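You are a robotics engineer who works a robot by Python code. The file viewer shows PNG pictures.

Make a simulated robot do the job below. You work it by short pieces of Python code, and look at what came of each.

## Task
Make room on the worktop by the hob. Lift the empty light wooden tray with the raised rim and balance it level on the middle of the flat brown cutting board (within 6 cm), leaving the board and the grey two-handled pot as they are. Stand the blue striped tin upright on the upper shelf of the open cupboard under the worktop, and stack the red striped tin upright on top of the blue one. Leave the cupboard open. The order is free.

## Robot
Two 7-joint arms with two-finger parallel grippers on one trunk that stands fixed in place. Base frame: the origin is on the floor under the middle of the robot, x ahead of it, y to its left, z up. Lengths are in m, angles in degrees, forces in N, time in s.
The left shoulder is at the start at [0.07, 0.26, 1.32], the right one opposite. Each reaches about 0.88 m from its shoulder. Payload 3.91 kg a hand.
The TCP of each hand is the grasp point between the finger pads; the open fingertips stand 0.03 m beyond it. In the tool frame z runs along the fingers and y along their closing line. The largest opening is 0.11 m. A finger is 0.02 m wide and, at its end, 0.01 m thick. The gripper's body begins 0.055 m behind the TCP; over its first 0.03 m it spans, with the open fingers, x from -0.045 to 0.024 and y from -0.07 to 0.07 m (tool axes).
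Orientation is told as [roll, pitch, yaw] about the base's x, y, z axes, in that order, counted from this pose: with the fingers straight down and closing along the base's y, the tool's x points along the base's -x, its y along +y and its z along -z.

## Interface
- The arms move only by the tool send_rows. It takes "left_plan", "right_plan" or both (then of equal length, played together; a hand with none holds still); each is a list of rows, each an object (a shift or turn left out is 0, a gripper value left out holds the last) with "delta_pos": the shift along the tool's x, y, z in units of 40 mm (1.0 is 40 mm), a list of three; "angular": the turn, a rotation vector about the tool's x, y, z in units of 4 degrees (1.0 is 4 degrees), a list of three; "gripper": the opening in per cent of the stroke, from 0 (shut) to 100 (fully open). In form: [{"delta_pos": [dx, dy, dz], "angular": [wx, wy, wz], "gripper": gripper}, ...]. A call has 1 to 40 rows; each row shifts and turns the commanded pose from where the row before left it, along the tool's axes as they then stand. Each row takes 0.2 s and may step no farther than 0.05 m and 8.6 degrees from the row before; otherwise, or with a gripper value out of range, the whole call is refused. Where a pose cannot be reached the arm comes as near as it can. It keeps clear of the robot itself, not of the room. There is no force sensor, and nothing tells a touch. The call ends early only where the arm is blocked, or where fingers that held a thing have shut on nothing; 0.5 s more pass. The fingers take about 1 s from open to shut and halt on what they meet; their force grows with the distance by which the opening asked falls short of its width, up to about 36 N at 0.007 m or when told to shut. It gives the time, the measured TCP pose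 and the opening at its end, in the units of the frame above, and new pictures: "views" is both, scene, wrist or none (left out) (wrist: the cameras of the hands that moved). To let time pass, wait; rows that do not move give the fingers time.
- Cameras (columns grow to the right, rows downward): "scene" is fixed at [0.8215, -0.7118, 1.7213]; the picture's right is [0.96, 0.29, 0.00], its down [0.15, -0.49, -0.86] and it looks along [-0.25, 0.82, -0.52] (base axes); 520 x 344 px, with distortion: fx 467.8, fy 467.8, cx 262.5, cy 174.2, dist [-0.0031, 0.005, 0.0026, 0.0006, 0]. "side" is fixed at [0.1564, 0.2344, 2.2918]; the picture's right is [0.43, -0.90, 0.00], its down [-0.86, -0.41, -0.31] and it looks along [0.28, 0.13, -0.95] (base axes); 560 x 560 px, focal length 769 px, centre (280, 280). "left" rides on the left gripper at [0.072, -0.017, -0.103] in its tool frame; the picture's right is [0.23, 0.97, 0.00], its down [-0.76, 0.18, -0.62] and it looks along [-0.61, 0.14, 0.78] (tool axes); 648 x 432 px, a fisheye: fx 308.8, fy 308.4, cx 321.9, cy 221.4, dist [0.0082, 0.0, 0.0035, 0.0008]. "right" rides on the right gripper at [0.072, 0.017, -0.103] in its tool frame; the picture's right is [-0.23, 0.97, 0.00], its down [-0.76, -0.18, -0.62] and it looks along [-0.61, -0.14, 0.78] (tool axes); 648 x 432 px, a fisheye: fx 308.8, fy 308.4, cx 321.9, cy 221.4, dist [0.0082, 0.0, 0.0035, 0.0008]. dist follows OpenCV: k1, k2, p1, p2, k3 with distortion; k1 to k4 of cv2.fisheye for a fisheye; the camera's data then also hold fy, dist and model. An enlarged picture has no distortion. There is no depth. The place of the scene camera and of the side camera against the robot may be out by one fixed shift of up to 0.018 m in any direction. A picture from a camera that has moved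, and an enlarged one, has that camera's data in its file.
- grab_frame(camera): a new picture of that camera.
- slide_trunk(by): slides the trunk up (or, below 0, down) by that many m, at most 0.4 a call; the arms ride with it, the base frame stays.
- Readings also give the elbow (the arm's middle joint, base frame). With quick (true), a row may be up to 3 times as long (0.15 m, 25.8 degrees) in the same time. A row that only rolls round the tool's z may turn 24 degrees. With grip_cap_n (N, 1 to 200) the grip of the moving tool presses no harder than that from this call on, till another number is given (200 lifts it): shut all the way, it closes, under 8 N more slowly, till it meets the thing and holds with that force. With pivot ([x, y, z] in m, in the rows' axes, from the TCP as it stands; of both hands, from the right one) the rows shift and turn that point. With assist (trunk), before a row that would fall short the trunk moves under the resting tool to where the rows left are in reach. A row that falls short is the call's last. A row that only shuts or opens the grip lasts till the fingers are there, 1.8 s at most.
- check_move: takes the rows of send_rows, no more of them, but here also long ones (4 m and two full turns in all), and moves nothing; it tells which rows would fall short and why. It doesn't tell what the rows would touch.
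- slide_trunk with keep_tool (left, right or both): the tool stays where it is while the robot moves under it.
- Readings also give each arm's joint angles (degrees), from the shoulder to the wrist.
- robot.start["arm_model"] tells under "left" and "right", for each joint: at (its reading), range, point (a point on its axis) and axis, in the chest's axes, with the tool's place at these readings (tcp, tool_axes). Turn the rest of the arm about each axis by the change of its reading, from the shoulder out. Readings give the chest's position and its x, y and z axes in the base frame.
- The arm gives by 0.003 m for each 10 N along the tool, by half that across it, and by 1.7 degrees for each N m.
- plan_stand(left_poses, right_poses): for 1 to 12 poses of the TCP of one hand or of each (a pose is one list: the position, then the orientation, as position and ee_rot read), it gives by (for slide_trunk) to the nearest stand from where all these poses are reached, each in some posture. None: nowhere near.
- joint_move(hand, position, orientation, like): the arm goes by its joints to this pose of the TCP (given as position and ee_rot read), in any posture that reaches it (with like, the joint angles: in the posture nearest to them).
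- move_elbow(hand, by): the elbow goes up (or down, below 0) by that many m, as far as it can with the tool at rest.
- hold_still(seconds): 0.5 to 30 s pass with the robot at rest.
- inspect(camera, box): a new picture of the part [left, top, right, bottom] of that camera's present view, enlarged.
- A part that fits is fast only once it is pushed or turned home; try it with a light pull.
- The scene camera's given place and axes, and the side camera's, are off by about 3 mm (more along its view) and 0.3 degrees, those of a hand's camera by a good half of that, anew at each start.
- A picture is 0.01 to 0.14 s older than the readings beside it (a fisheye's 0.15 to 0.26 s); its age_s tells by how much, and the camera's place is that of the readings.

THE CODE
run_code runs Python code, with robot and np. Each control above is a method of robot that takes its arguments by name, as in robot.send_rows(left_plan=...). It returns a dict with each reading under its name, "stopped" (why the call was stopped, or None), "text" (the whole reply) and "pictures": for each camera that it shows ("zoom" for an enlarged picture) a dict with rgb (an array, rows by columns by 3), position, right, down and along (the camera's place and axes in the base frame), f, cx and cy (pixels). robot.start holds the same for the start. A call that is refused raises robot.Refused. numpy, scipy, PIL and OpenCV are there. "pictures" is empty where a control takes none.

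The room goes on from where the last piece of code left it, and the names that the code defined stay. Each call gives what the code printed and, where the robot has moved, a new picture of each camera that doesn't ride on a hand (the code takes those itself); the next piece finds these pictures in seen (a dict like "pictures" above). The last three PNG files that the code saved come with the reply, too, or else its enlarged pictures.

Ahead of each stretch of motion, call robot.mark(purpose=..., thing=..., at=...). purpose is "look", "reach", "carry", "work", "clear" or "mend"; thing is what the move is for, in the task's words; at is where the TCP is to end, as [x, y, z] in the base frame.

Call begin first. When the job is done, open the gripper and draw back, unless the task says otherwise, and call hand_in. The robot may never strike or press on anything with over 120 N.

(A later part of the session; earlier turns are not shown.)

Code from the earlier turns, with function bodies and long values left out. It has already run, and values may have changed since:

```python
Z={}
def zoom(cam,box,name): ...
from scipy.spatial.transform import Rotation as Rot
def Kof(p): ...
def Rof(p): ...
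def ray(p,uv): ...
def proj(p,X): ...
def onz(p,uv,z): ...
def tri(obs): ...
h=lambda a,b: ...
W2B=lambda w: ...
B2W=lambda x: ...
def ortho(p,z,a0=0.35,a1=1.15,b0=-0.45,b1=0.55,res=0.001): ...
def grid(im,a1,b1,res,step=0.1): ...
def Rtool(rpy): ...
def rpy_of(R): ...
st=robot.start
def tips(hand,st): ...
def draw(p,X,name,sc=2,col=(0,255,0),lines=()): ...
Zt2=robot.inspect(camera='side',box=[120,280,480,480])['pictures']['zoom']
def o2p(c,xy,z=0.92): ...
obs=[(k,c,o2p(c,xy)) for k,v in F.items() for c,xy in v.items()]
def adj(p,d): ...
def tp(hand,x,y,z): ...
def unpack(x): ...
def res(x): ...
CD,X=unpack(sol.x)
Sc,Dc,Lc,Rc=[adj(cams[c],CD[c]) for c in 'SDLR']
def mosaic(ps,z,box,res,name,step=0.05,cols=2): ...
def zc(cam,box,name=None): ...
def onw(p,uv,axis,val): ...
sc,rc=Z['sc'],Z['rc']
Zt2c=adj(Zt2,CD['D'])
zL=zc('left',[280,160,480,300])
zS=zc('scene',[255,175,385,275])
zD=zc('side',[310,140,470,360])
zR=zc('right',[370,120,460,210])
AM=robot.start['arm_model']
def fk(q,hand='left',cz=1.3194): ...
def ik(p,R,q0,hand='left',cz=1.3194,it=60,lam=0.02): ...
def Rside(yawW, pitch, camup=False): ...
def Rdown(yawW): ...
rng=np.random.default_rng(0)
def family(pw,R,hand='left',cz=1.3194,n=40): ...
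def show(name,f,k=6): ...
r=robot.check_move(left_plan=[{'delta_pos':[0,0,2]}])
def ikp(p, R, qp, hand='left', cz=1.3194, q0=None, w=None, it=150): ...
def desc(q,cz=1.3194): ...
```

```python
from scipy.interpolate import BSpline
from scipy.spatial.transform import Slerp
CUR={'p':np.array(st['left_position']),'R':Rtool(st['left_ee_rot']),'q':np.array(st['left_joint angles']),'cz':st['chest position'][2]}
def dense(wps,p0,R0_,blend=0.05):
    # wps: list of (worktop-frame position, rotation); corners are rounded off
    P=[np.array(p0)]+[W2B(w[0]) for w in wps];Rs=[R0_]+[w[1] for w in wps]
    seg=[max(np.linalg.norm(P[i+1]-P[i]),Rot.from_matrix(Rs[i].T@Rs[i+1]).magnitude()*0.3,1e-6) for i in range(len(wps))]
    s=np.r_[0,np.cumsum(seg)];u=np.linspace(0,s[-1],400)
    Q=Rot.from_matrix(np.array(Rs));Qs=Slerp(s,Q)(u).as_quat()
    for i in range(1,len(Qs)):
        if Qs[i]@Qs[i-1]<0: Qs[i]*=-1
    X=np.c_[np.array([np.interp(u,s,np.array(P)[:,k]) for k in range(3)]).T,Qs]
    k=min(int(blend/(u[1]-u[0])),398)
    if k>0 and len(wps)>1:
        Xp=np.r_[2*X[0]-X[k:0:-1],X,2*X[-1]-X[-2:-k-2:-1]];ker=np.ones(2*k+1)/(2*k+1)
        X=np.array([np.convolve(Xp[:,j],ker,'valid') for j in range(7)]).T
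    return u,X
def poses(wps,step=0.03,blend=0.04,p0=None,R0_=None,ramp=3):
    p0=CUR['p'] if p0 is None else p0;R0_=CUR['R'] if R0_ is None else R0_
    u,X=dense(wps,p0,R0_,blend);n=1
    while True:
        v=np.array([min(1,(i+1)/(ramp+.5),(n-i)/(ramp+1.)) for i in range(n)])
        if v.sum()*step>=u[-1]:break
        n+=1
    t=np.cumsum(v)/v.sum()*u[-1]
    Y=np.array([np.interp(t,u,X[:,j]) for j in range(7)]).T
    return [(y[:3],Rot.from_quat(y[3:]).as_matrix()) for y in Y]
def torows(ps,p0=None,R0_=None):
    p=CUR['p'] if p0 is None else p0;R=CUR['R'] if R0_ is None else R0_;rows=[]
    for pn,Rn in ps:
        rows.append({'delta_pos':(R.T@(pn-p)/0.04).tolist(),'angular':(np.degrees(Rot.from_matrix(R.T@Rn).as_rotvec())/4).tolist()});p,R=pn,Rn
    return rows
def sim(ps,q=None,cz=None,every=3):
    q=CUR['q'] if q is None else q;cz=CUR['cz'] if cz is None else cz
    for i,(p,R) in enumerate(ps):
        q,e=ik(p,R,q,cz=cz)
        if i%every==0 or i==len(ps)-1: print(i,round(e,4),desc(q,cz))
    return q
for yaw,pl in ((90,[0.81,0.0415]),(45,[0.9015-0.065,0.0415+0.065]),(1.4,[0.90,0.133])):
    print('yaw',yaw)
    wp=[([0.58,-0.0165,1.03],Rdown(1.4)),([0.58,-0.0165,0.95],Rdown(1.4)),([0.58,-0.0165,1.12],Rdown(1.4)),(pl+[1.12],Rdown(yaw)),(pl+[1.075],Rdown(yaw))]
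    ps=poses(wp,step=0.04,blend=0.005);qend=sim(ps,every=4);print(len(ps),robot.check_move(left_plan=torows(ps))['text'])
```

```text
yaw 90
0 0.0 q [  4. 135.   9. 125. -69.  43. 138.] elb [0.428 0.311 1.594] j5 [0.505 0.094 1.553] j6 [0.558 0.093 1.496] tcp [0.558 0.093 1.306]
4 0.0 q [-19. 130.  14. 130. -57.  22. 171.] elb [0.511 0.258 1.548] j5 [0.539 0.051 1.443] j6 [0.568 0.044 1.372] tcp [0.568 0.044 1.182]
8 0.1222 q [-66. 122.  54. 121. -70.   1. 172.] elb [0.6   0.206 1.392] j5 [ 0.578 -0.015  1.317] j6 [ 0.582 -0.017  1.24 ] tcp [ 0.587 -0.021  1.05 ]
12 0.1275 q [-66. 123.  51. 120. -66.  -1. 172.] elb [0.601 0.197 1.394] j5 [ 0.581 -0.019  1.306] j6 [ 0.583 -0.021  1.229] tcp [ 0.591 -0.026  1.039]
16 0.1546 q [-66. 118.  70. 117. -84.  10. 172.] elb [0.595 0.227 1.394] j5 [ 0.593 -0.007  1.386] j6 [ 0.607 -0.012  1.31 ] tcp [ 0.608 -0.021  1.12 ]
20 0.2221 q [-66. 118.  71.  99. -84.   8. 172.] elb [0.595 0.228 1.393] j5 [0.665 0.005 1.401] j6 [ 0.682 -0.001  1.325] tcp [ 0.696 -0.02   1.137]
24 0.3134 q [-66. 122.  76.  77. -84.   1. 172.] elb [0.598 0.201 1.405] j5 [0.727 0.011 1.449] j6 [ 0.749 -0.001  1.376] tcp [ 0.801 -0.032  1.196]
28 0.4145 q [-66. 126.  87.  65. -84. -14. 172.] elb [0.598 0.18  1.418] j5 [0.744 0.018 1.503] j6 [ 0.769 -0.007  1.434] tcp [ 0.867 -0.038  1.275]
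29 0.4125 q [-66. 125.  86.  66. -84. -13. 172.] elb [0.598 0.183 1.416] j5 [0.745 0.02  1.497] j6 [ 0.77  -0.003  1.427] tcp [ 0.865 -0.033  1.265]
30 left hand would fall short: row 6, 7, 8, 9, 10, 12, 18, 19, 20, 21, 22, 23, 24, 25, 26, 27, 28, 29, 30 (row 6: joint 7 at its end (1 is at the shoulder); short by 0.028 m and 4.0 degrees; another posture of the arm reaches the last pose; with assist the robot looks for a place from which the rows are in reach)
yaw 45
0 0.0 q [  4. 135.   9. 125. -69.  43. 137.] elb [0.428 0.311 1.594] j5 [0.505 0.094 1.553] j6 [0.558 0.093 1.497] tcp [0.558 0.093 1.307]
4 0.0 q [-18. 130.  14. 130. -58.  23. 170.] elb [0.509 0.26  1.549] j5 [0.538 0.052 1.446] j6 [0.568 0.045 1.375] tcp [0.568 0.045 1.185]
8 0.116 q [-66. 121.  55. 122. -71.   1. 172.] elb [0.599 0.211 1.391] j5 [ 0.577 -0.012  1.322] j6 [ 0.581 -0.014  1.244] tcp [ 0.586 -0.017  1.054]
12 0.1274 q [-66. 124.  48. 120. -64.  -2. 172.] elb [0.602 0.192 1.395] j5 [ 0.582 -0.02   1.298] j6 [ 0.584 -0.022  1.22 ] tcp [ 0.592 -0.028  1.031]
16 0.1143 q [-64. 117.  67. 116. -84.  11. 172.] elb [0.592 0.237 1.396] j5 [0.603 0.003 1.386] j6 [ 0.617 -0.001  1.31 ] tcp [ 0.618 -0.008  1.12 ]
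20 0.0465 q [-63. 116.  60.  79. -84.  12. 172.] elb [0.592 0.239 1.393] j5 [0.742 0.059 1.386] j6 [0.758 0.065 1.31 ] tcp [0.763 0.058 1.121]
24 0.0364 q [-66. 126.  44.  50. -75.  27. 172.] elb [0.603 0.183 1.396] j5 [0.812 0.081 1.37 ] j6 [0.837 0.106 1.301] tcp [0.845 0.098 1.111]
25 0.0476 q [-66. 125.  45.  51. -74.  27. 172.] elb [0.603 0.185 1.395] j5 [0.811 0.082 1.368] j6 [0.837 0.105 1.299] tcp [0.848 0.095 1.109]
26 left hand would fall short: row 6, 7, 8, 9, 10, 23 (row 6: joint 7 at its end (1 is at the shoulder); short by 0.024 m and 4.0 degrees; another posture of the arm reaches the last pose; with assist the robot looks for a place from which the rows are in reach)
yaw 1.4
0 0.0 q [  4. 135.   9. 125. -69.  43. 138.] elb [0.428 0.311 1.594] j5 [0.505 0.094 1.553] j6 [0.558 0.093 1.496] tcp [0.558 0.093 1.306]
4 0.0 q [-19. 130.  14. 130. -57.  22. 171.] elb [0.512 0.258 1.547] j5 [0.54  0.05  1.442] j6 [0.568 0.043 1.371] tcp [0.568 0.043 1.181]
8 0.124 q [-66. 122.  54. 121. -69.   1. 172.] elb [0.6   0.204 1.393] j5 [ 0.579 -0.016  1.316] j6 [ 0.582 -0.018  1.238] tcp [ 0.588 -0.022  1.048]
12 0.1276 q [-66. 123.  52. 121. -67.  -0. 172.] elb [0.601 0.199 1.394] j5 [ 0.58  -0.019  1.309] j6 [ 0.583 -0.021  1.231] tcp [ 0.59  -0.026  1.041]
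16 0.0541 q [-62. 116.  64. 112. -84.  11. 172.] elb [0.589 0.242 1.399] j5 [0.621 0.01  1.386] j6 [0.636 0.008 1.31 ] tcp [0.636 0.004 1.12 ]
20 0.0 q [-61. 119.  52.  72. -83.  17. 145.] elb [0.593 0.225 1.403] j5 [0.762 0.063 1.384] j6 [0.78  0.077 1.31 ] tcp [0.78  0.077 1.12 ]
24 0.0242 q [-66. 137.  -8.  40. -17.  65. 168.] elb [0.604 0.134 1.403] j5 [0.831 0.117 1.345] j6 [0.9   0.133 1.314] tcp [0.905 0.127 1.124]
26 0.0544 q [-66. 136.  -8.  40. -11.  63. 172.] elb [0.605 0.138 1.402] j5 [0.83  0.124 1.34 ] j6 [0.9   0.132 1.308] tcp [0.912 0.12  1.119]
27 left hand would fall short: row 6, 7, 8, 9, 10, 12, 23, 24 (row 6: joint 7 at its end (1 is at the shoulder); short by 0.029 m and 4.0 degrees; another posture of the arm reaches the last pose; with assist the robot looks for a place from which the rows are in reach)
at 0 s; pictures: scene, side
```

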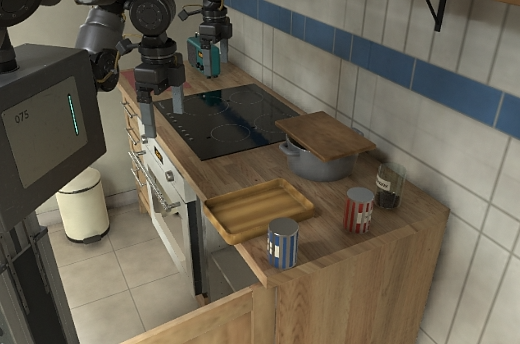

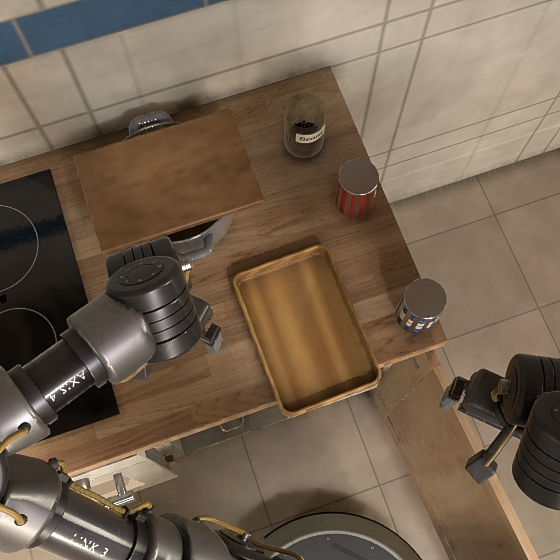

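```python
for yaw,pl in ((90,[0.81,0.0415]),(1.4,[0.90,0.133])):
    print('yaw',yaw)
    Rg=Rdown(1.4-180);Rp=Rdown(yaw-180)
    wp=[([0.58,-0.0165,1.03],Rg),([0.58,-0.0165,0.95],Rg),([0.58,-0.0165,1.11],Rg),(pl+[1.11],Rp),(pl+[1.075],Rp)]
    ps=poses(wp,step=0.04,blend=0.005);qend=sim(ps,every=3);print(len(ps),robot.check_move(left_plan=torows(ps[:40]))['text'])
    if yaw==90:q_place=qend
```

```text
yaw 90
0 0.0 q [  5. 136.   9. 125. -69.  44. 133.] elb [0.423 0.312 1.596] j5 [0.504 0.095 1.558] j6 [0.557 0.095 1.502] tcp [0.557 0.095 1.312]
3 0.0 q [ -1. 134.   9. 128. -65.  38. 120.] elb [0.449 0.301 1.584] j5 [0.514 0.084 1.524] j6 [0.561 0.08  1.463] tcp [0.561 0.08  1.273]
6 0.0 q [ -9. 132.  11. 130. -60.  29. 102.] elb [0.481 0.28  1.568] j5 [0.527 0.067 1.481] j6 [0.564 0.06  1.414] tcp [0.565 0.06  1.224]
9 0.0 q [-20. 131.  13. 130. -55.  21.  83.] elb [0.512 0.251 1.55 ] j5 [0.541 0.048 1.437] j6 [0.568 0.041 1.365] tcp [0.568 0.041 1.175]
12 0.0 q [-31. 132.  15. 129. -50.  14.  62.] elb [0.541 0.217 1.528] j5 [0.554 0.027 1.391] j6 [0.572 0.022 1.316] tcp [0.572 0.022 1.126]
15 0.0 q [-42. 134.  17. 126. -45.   8.  41.] elb [0.564 0.179 1.501] j5 [0.566 0.005 1.344] j6 [0.576 0.002 1.267] tcp [0.576 0.002 1.077]
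18 0.0 q [-53. 137.  18. 122. -40.   3.  19.] elb [0.583 0.14  1.469] j5 [ 0.576 -0.015  1.293] j6 [ 0.58  -0.016  1.216] tcp [ 0.58  -0.016  1.026]
21 0.0 q [-58. 137.  19. 120. -38.  -0.  18.] elb [0.593 0.128 1.444] j5 [ 0.58  -0.017  1.261] j6 [ 0.58  -0.016  1.183] tcp [ 0.58  -0.016  0.993]
24 0.0 q [-38. 137.  18. 124. -46.  14.  20.] elb [0.552 0.17  1.524] j5 [ 0.564 -0.01   1.375] j6 [ 0.581 -0.016  1.299] tcp [ 0.581 -0.016  1.109]
27 0.0 q [-39. 135.  16. 113. -48.  19.  32.] elb [0.558 0.183 1.511] j5 [0.616 0.002 1.373] j6 [ 0.64  -0.001  1.3  ] tcp [ 0.64  -0.001  1.11 ]
30 0.0 q [-43. 133.  15. 100. -50.  24.  44.] elb [0.567 0.183 1.495] j5 [0.668 0.012 1.371] j6 [0.699 0.014 1.3  ] tcp [0.699 0.014 1.11 ]
33 0.0 q [-48. 133.  17.  85. -52.  30.  56.] elb [0.579 0.171 1.475] j5 [0.72  0.019 1.367] j6 [0.758 0.028 1.3  ] tcp [0.758 0.028 1.11 ]
36 0.0 q [-56. 135.  18.  69. -53.  37.  66.] elb [0.591 0.147 1.448] j5 [0.767 0.022 1.356] j6 [0.81  0.041 1.295] tcp [0.81  0.041 1.105]
38 0.0 q [-60. 134.  20.  68. -51.  35.  67.] elb [0.597 0.147 1.43 ] j5 [0.769 0.024 1.328] j6 [0.81  0.041 1.265] tcp [0.81  0.042 1.075]
39 every row is in reach
yaw 1.4
0 0.0 q [  5. 136.   9. 125. -69.  44. 133.] elb [0.423 0.312 1.596] j5 [0.504 0.095 1.558] j6 [0.557 0.095 1.502] tcp [0.557 0.095 1.312]
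3 0.0 q [ -1. 134.   9. 128. -65.  38. 120.] elb [0.45  0.301 1.584] j5 [0.514 0.084 1.524] j6 [0.561 0.08  1.462] tcp [0.561 0.08  1.272]
6 0.0 q [-10. 132.  11. 130. -60.  29. 102.] elb [0.482 0.28  1.568] j5 [0.527 0.067 1.481] j6 [0.564 0.06  1.413] tcp [0.565 0.06  1.223]
9 0.0 q [-20. 131.  13. 130. -55.  21.  83.] elb [0.513 0.251 1.549] j5 [0.541 0.047 1.436] j6 [0.568 0.041 1.364] tcp [0.568 0.041 1.174]
12 0.0 q [-31. 132.  15. 129. -50.  14.  62.] elb [0.541 0.216 1.527] j5 [0.555 0.026 1.39 ] j6 [0.572 0.021 1.315] tcp [0.572 0.021 1.125]
15 0.0 q [-42. 134.  17. 126. -45.   8.  40.] elb [0.565 0.178 1.5  ] j5 [0.566 0.005 1.342] j6 [0.576 0.002 1.266] tcp [0.576 0.002 1.076]
18 0.0 q [-53. 137.  18. 121. -40.   3.  19.] elb [0.584 0.138 1.466] j5 [ 0.577 -0.015  1.289] j6 [ 0.58  -0.016  1.211] tcp [ 0.58  -0.016  1.021]
21 0.0 q [-57. 137.  19. 120. -38.   0.  18.] elb [0.591 0.13  1.448] j5 [ 0.58  -0.016  1.266] j6 [ 0.58  -0.016  1.189] tcp [ 0.58  -0.016  0.999]
24 0.0 q [-38. 137.  17. 123. -46.  14.  18.] elb [0.552 0.173 1.523] j5 [ 0.569 -0.007  1.375] j6 [ 0.588 -0.013  1.3  ] tcp [ 0.588 -0.013  1.11 ]
27 0.0 q [-39. 132.  10. 103. -47.  24.  -3.] elb [0.56  0.198 1.503] j5 [0.665 0.035 1.371] j6 [0.696 0.038 1.3  ] tcp [0.696 0.038 1.11 ]
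30 0.0 q [-49. 134.   5.  75. -44.  39. -20.] elb [0.58  0.173 1.471] j5 [0.76  0.071 1.36 ] j6 [0.805 0.089 1.3  ] tcp [0.805 0.089 1.11 ]
33 0.023 q [-66. 137.  -8.  40. -16.  65. -12.] elb [0.604 0.134 1.403] j5 [0.831 0.118 1.344] j6 [0.9   0.133 1.313] tcp [0.905 0.128 1.123]
35 0.0514 q [-66. 137. -12.  41.  -3.  63.  -1.] elb [0.605 0.138 1.402] j5 [0.83  0.131 1.337] j6 [0.9   0.132 1.306] tcp [0.912 0.121 1.116]
36 left hand would fall short: row 34, 35, 36 (row 34: joint 1 at its end (1 is at the shoulder); short by 0.003 m and 0.0 degrees; another posture of the arm reaches the last pose; with assist the robot looks for a place from which the rows are in reach)
at 0 s; pictures: scene, side
```

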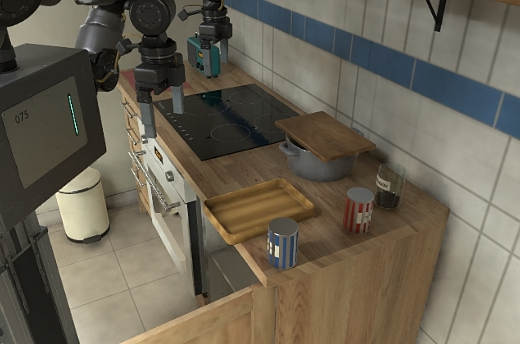

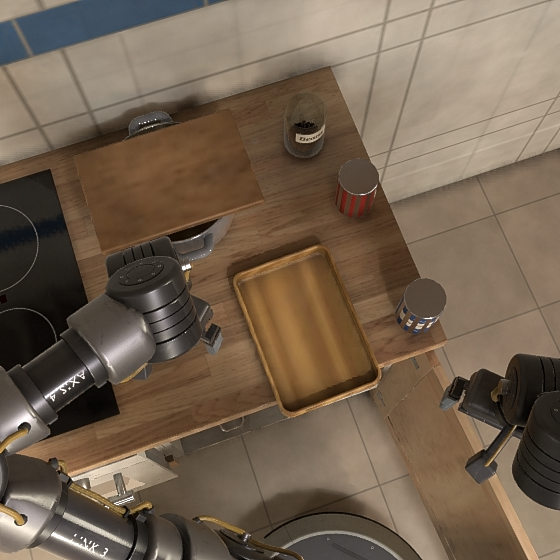

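```python
qa,e=ik(W2B([0.76,0.04,1.2]),Rdown(-90),q_place);print(e,desc(qa))
qb,e=ikp(W2B([0.52,-0.22,1.14]),Rside(-55,25),[20,25,-50,110,40,-50,20]);print(e,desc(qb))
for t in np.linspace(0,1,11): print(round(t,1),desc(qa+(qb-qa)*t))
print(B2W(fk(st['right_joint angles'],'right')[2]))
```

```text
2.2947684560381097e-06 q [-39. 135.  17.  81. -64.  37.  68.] elb [0.557 0.182 1.514] j5 [0.716 0.022 1.452] j6 [0.76 0.04 1.39] tcp [0.76 0.04 1.2 ]
3.303710264880041e-16 q [ 29.  33. -49. 141.  50. -86.   1.] elb [0.491 0.137 1.04 ] j5 [ 0.401 -0.047  1.153] j6 [ 0.421 -0.079  1.22 ] tcp [ 0.52 -0.22  1.14]
0.0 q [-39. 135.  17.  81. -64.  37.  68.] elb [0.557 0.182 1.514] j5 [0.716 0.022 1.452] j6 [0.76 0.04 1.39] tcp [0.76 0.04 1.2 ]
0.1 q [-32. 125.  11.  87. -53.  25.  61.] elb [0.553 0.252 1.489] j5 [0.718 0.101 1.419] j6 [0.759 0.104 1.353] tcp [0.788 0.079 1.167]
0.2 q [-25. 114.   4.  93. -41.  13.  54.] elb [0.545 0.31  1.449] j5 [0.707 0.161 1.37 ] j6 [0.745 0.147 1.304] tcp [0.801 0.091 1.131]
0.3 q [-18. 104.  -3.  99. -30.   1.  48.] elb [0.535 0.353 1.396] j5 [0.687 0.196 1.311] j6 [0.72  0.162 1.25 ] tcp [0.801 0.078 1.1  ]
0.4 q [-12.  94.  -9. 105. -18. -12.  41.] elb [0.525 0.377 1.334] j5 [0.659 0.205 1.249] j6 [0.688 0.152 1.2  ] tcp [0.791 0.046 1.081]
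0.5 q [ -5.  84. -16. 111.  -7. -24.  34.] elb [0.517 0.382 1.267] j5 [0.626 0.188 1.193] j6 [0.649 0.121 1.162] tcp [0.771 0.003 1.075]
0.6 q [  2.  73. -22. 117.   4. -36.  28.] elb [0.511 0.365 1.202] j5 [0.588 0.15  1.15 ] j6 [0.607 0.075 1.143] tcp [ 0.743 -0.043  1.082]
0.7 q [  9.  63. -29. 123.  16. -49.  21.] elb [0.507 0.33  1.142] j5 [0.546 0.099 1.124] j6 [0.561 0.025 1.142] tcp [ 0.706 -0.087  1.094]
0.8 q [ 16.  53. -36. 129.  27. -61.  14.] elb [0.503 0.277 1.093] j5 [0.5   0.044 1.118] j6 [ 0.514 -0.02   1.158] tcp [ 0.659 -0.132  1.107]
0.9 q [ 22.  43. -42. 135.  38. -73.   8.] elb [0.499 0.212 1.059] j5 [ 0.451 -0.007  1.129] j6 [ 0.466 -0.056  1.187] tcp [ 0.598 -0.177  1.122]
1.0 q [ 29.  33. -49. 141.  50. -86.   1.] elb [0.491 0.137 1.04 ] j5 [ 0.401 -0.047  1.153] j6 [ 0.421 -0.079  1.22 ] tcp [ 0.52 -0.22  1.14]
[[-0.0827 -0.1824  1.3194]
 [-0.1339 -0.2336  1.3194]
 [-0.0818 -0.2751  1.4113]
 [ 0.0641 -0.3534  1.6203]
 [ 0.248  -0.2139  1.5806]
 [ 0.3019 -0.2416  1.5322]
 [ 0.3019 -0.2416  1.4772]]
at 0 s; pictures: none, as the robot has not moved
```

```python
LOG=[]
def upd(r,cmd=None):
    global last
    last=r
    CUR['q']=np.array(r['left_joint angles']);CUR['cz']=r['chest position'][2]
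    pm=np.array(r['left_position']);Rm=Rtool(r['left_ee_rot'])
    if cmd is None or r['stopped']: CUR['p'],CUR['R']=pm,Rm
    else: CUR['p'],CUR['R']=cmd
    print('stopped',r['stopped'],'t',r['time'],'tcpW',B2W(pm),'err mm',np.round(B2W(pm-CUR['p'])*1e3,1),'rot err',np.round(B2W(np.degrees(Rot.from_matrix(Rm@CUR['R'].T).as_rotvec())),2),'w',r['left_gripper_width'],'cz',CUR['cz'])
    print('  ',desc(CUR['q'],CUR['cz']),'| right',B2W(r['right_position']))
    LOG.append(r)
def go(wps,grip=None,views='wrist',step=0.03,blend=0.04,ramp=3,**kw):
    ps=poses(wps,step,blend,ramp=ramp);rows=torows(ps)
    if grip is not None:
        if callable(grip):
            for i,r_ in enumerate(rows):
                g=grip(i/max(1,len(rows)-1))
                if g is not None: r_['gripper']=g
        else: rows[0]['gripper']=grip
    c=robot.check_move(left_plan=rows)['text']
    if 'every row is in reach' not in c: print('NOT SENT',c);return None
    r=robot.send_rows(left_plan=rows,views=views,**kw);upd(r,ps[-1]);return r
def snap(cam):
    p=robot.grab_frame(camera=cam)['pictures'][cam]
    return adj(p,CD['S' if cam=='scene' else 'D']) if cam in('scene','side') else p
def rect(c,la,lb,yaw,z,n=12):
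    Rm=Rot.from_euler('z',yaw,degrees=True).as_matrix()
    C=np.array([[1,1],[1,-1],[-1,-1],[-1,1],[1,1]])*[la/2,lb/2]
    P=np.concatenate([np.linspace(C[i],C[i+1],n) for i in range(4)])
    return W2B(np.c_[P,np.zeros(len(P))]@Rm.T+[c[0],c[1],z])
Rg=Rdown(1.4-180)
robot.mark(purpose='reach',thing='light wooden tray',at=W2B([0.580,-0.017,0.949]).tolist())
r=go([([0.580,-0.017,1.07],Rg),([0.580,-0.017,1.005],Rg)],grip=lambda t:45 if t>0.3 else None,step=0.04,blend=0.05)
print(r['text'])
p1=snap('left')
draw(p1,tips('left',r),'m1',lines=[rect((0.5825,-0.108),0.283,0.19,1.4,0.943)])
draw(p1,[],'m2')
```

```text
stopped None t 5.0 tcpW [ 0.5809 -0.0158  1.0066] err mm [0.9 1.2 1.6] rot err [0.1 0.1 0.2] w 0.05 cz 1.3194
   q [-56. 138.  18. 120. -38.   1.  19.] elb [0.589 0.131 1.455] j5 [ 0.58  -0.016  1.274] j6 [ 0.581 -0.017  1.196] tcp [ 0.581 -0.017  1.006] | right [ 0.3026 -0.2416  1.3419]
time: 5.0
left_position: [0.4219, 0.3996, 1.0066]
left_ee_rot: [-0.1, -0.1, -133.4]
left_gripper_width: 0.05
left_joint angles: [-55.9, 137.5, 18.2, 120.2, -38.2, 1.3, 18.7]
left_elbow: [0.3239, 0.5098, 1.4542]
right_position: [0.3848, 0.0431, 1.3419]
right_ee_rot: [0.0, -0.1, 0.0]
right_gripper_width: 0.11
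right_joint angles: [144.2, -3.9, -102.1, 97.3, -63.7, 51.3, -162.3]
right_elbow: [0.2927, -0.2041, 1.62]
left joints allow a turn about the tool's z of: [190.0, -150.0]
trunk travel left (down, up): [-0.83, 0.11]
chest position: [0.0007, 0.0005, 1.3194]
chest axes: [[1.0, 0.0, -0.0002], [0.0, 1.0, -0.0001], [0.0002, 0.0001, 1.0]]
at 5 s; pictures: scene, side, m1.png, m2.png
```

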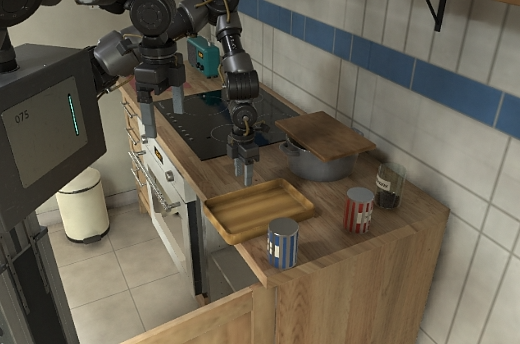

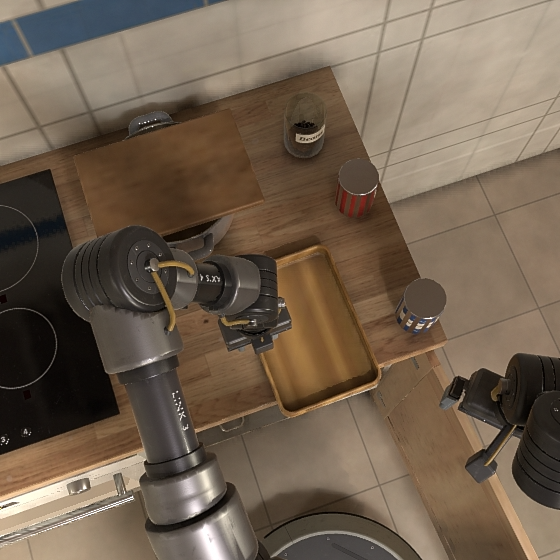

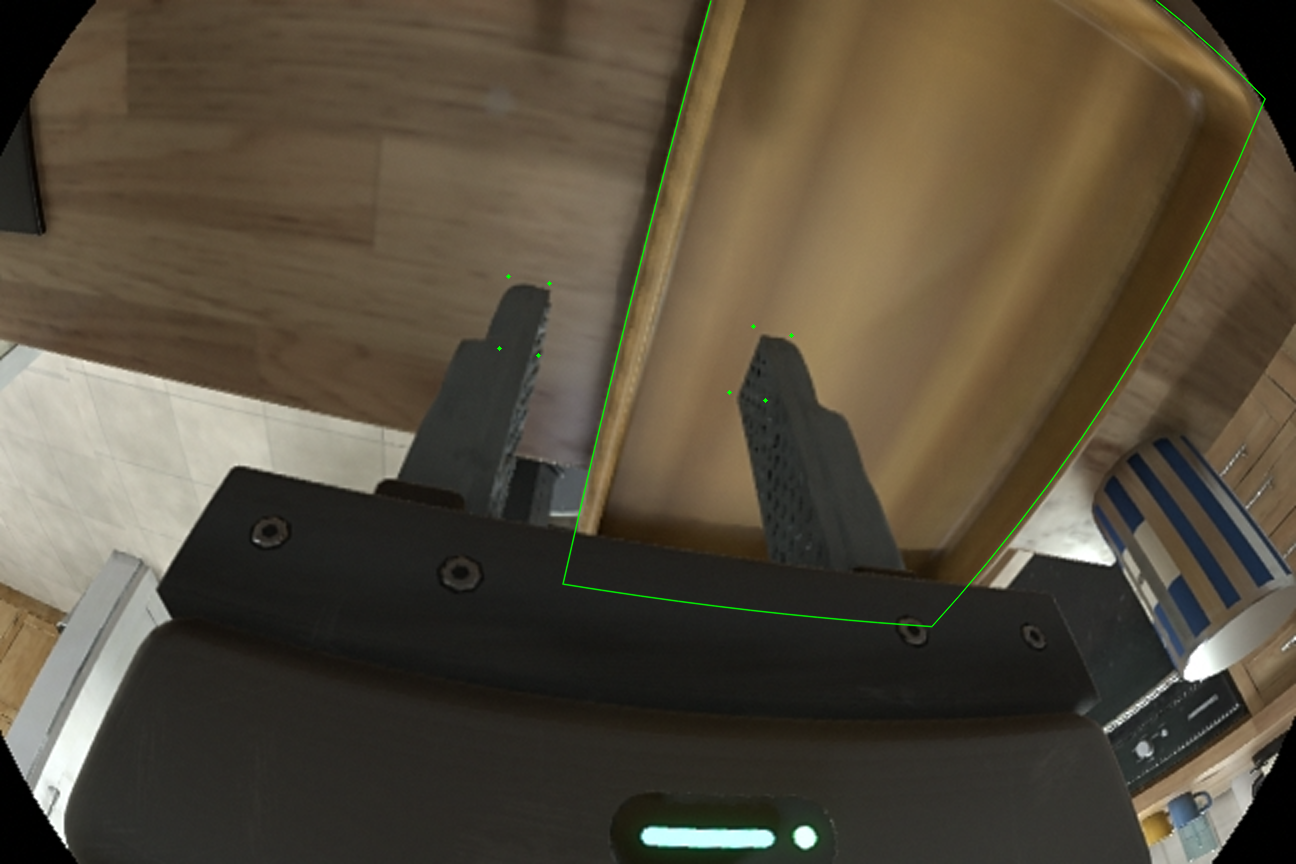

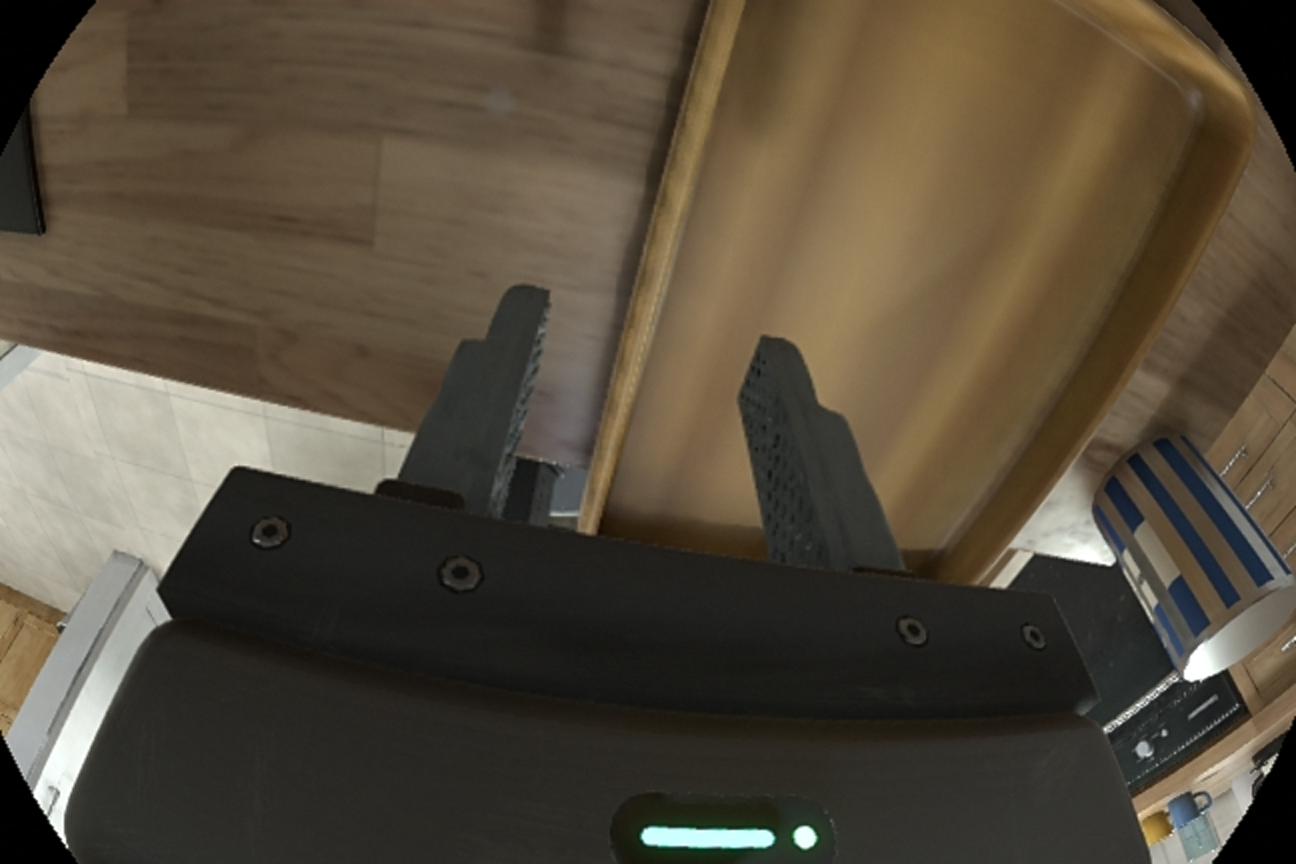

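```python
for k,uv in (('plank',h(374,246)),('hobf',h(40,233))):
    o=[(dict(S=Sc,D=Dc,L=Lc,R=Rc)[c],u) for kk,c,u in obs if kk==k]+[(p1,uv)]
    X,e=tri(o);print(k,B2W(X),e)
print('rim',[onw(p1,h(*u),2,0.943) for u in [(712,2),(744,2),(630,300),(659,305),(579,528),(598,530)]])
mosaic([p1,Lc],0.908,(0.45,0.75,-0.36,0.3),0.0006,'m1',cols=1)
p=zc('scene',[200,140,320,250]);draw(p,tips('left',last),'m2',lines=[rect((0.5825,-0.108),0.283,0.19,1.4,0.943),rect((0.5825,-0.108),0.269,0.176,1.4,0.915)])
```

```text
plank [0.5608 0.08   0.908 ] [array([-0.2,  0.3]), array([-1.2,  0. ]), array([ 0.2, -0. ]), array([-0.7, -1.7])]
hobf [0.5487 0.2547 0.9135] [array([ 0.4, -0.3]), array([0. , 0.3]), array([-0.1, -0.6]), array([ 0.7, -0.3])]
rim [array([ 0.6626, -0.0115,  0.943 ]), array([ 0.6651, -0.0191,  0.943 ]), array([ 0.5747, -0.013 ,  0.943 ]), array([ 0.5753, -0.0217,  0.943 ]), array([ 0.4756, -0.017 ,  0.943 ]), array([ 0.4765, -0.0245,  0.943 ])]
at 5 s; pictures: m1.png, m2.png
```

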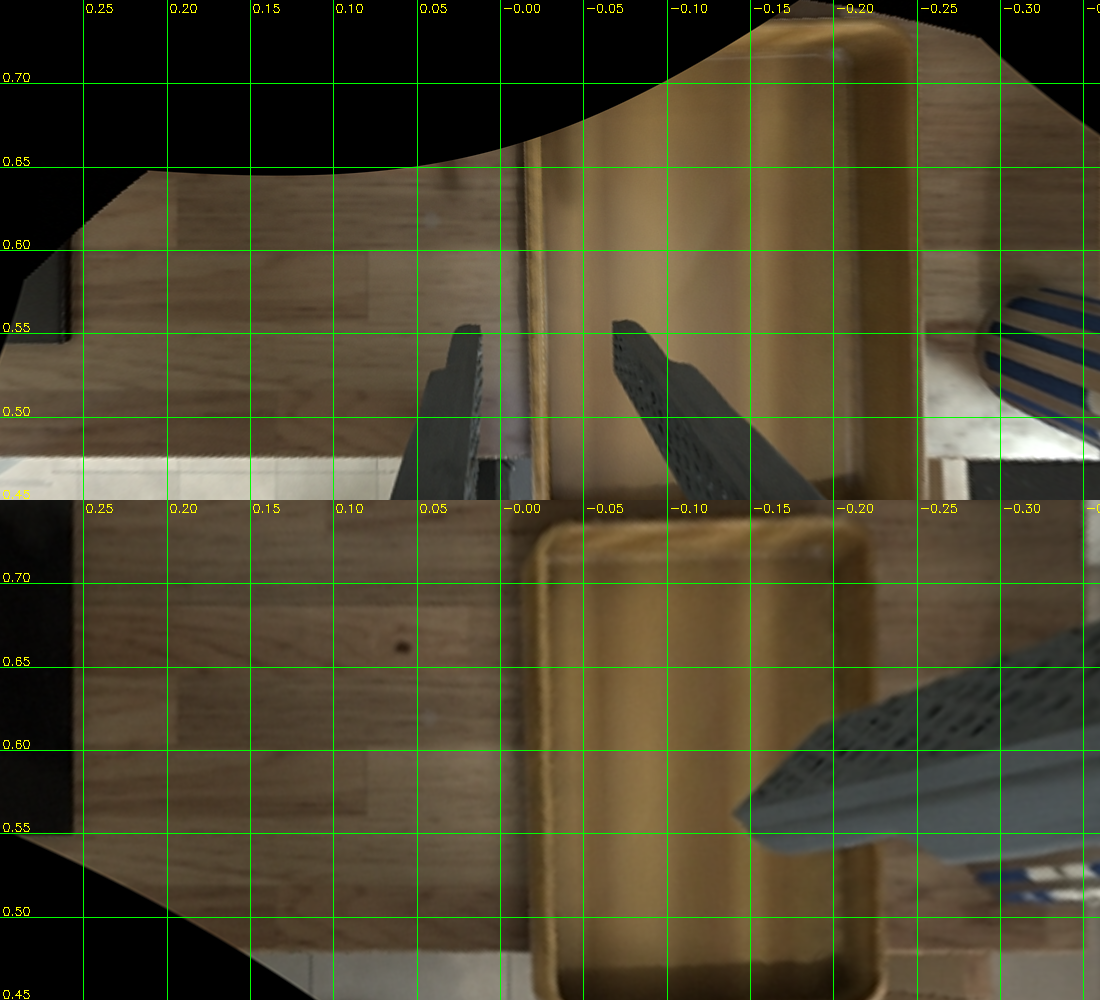

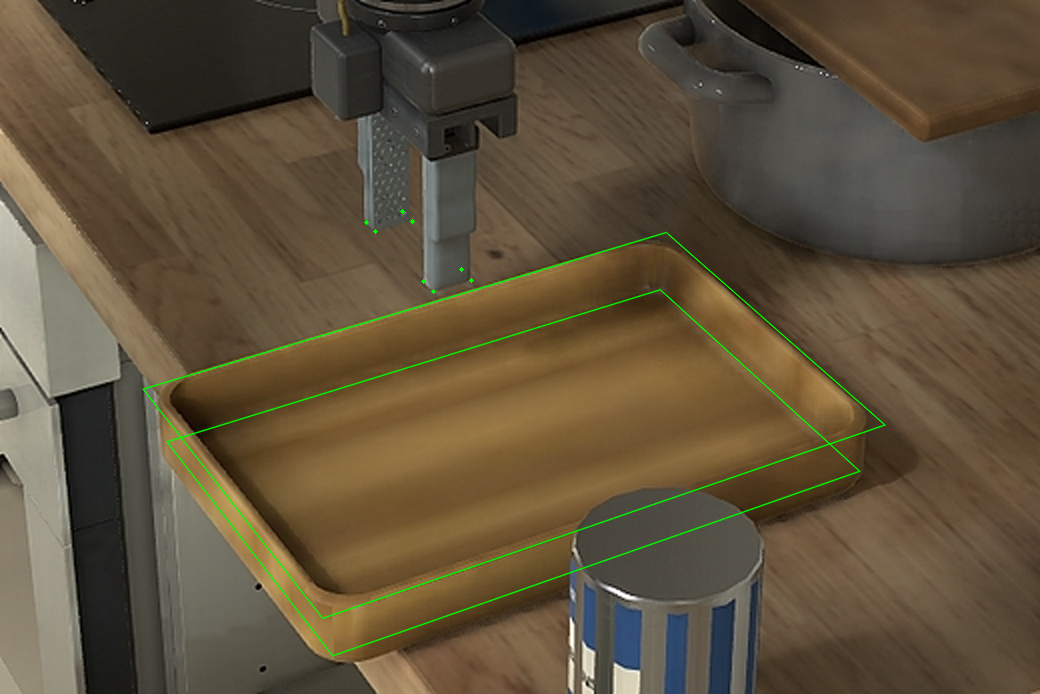

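```python
def grip(v,views='none',**kw):
    r=robot.send_rows(left_plan=[{'gripper':v}],views=views,**kw);upd(r,(CUR['p'],CUR['R']));return r
r=go([([0.5815,-0.018,0.948],Rg)],step=0.025,views='none')
r=grip(0)
pg=snap('left');G0=(np.array(r['left_position']),Rtool(r['left_ee_rot']))
draw(pg,[],'m1',lines=[rect((0.5825,-0.108),0.283,0.19,1.4,0.943)])
p=zc('scene',[200,140,320,250]);draw(p,[],'m2',lines=[rect((0.5825,-0.108),0.283,0.19,1.4,0.943)])
```

```text
stopped None t 6.5 tcpW [ 0.5806 -0.0192  0.9499] err mm [-0.9 -1.2  1.9] rot err [0.1 0.1 0.2] w 0.05 cz 1.3194
   q [-66. 138.  19. 115. -34.  -3.  17.] elb [0.602 0.11  1.411] j5 [ 0.587 -0.019  1.217] j6 [ 0.583 -0.018  1.139] tcp [ 0.583 -0.018  0.949] | right [ 0.3026 -0.2415  1.3419]
stopped None t 7.5 tcpW [ 0.5827 -0.0171  0.9489] err mm [1.2 0.9 0.9] rot err [0.1 0.1 0.2] w 0.0059 cz 1.3194
   q [-66. 138.  19. 115. -34.  -3.  17.] elb [0.602 0.11  1.411] j5 [ 0.587 -0.019  1.217] j6 [ 0.583 -0.018  1.139] tcp [ 0.583 -0.018  0.949] | right [ 0.3026 -0.2415  1.3419]
at 8 s; pictures: scene, side, m1.png, m2.png
```

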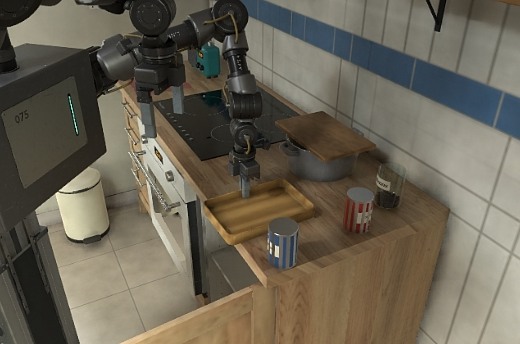

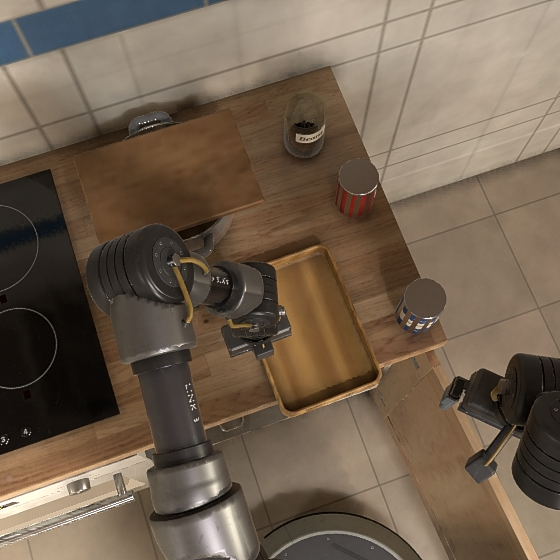

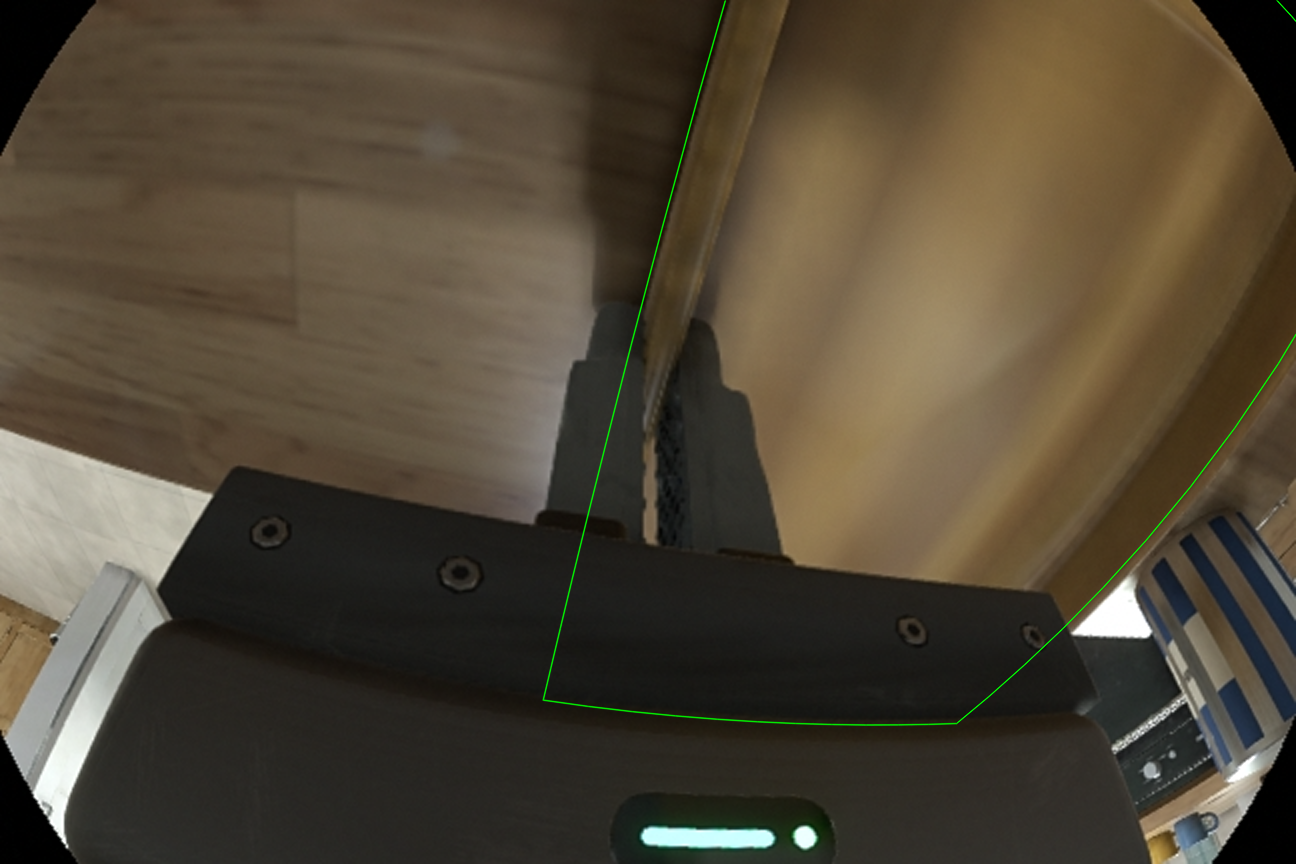

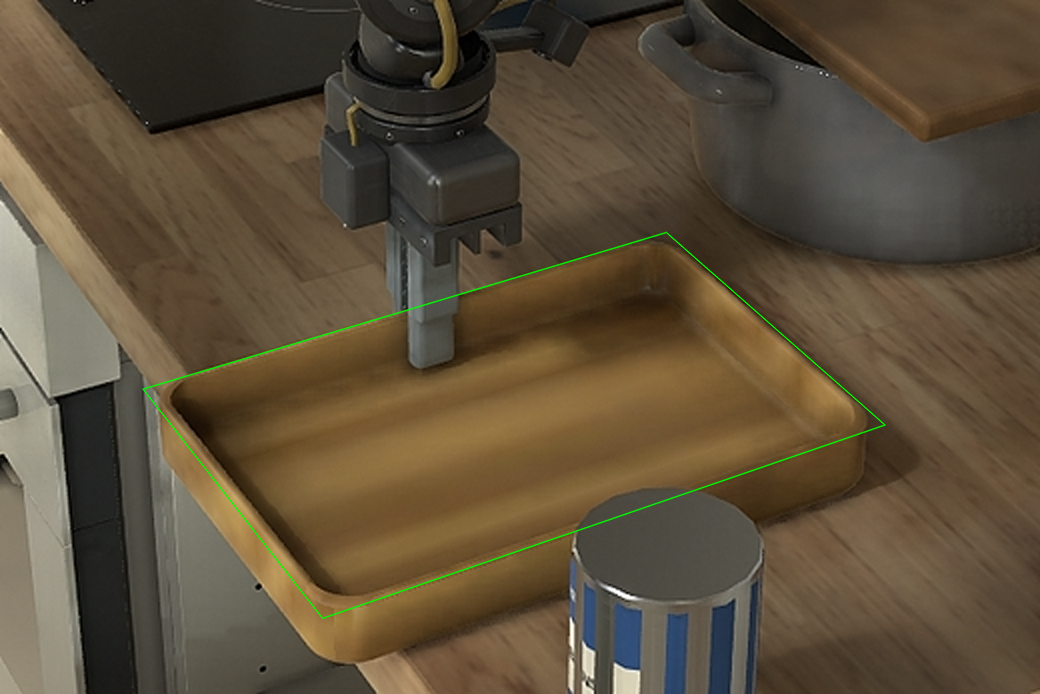

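```python
def held(P,G,r=None):
    r=last if r is None else r
    return (P-G[0])@G[1]@Rtool(r['left_ee_rot']).T+np.array(r['left_position'])
TR=rect((0.5825,-0.108),0.283,0.19,1.4,0.943)
robot.mark(purpose='carry',thing='light wooden tray',at=W2B([0.81,0.0415,1.076]).tolist())
r=go([([0.588,-0.012,1.12],Rg)],step=0.025,views='none')
p2=snap('left');draw(p2,[],'m1',lines=[held(TR,G0)])
p=zc('scene',[190,100,330,230]);draw(p,[],'m2',lines=[held(TR,G0)]);pS2=p
p=zc('side',[210,210,430,430]);draw(p,[],'m3',lines=[held(TR,G0)]);pD2=p
```

```text
stopped None t 10.0 tcpW [ 0.5874 -0.011   1.1216] err mm [-0.6  1.   1.6] rot err [0.2  0.01 0.2 ] w 0.0059 cz 1.319
   q [-37. 135.  20. 123. -50.  16.  18.] elb [0.552 0.186 1.521] j5 [ 0.568 -0.005  1.386] j6 [ 0.588 -0.011  1.311] tcp [ 0.588 -0.01   1.121] | right [ 0.3041 -0.2415  1.3415]
at 10 s; pictures: scene, side, m1.png, m2.png, m3.png
```

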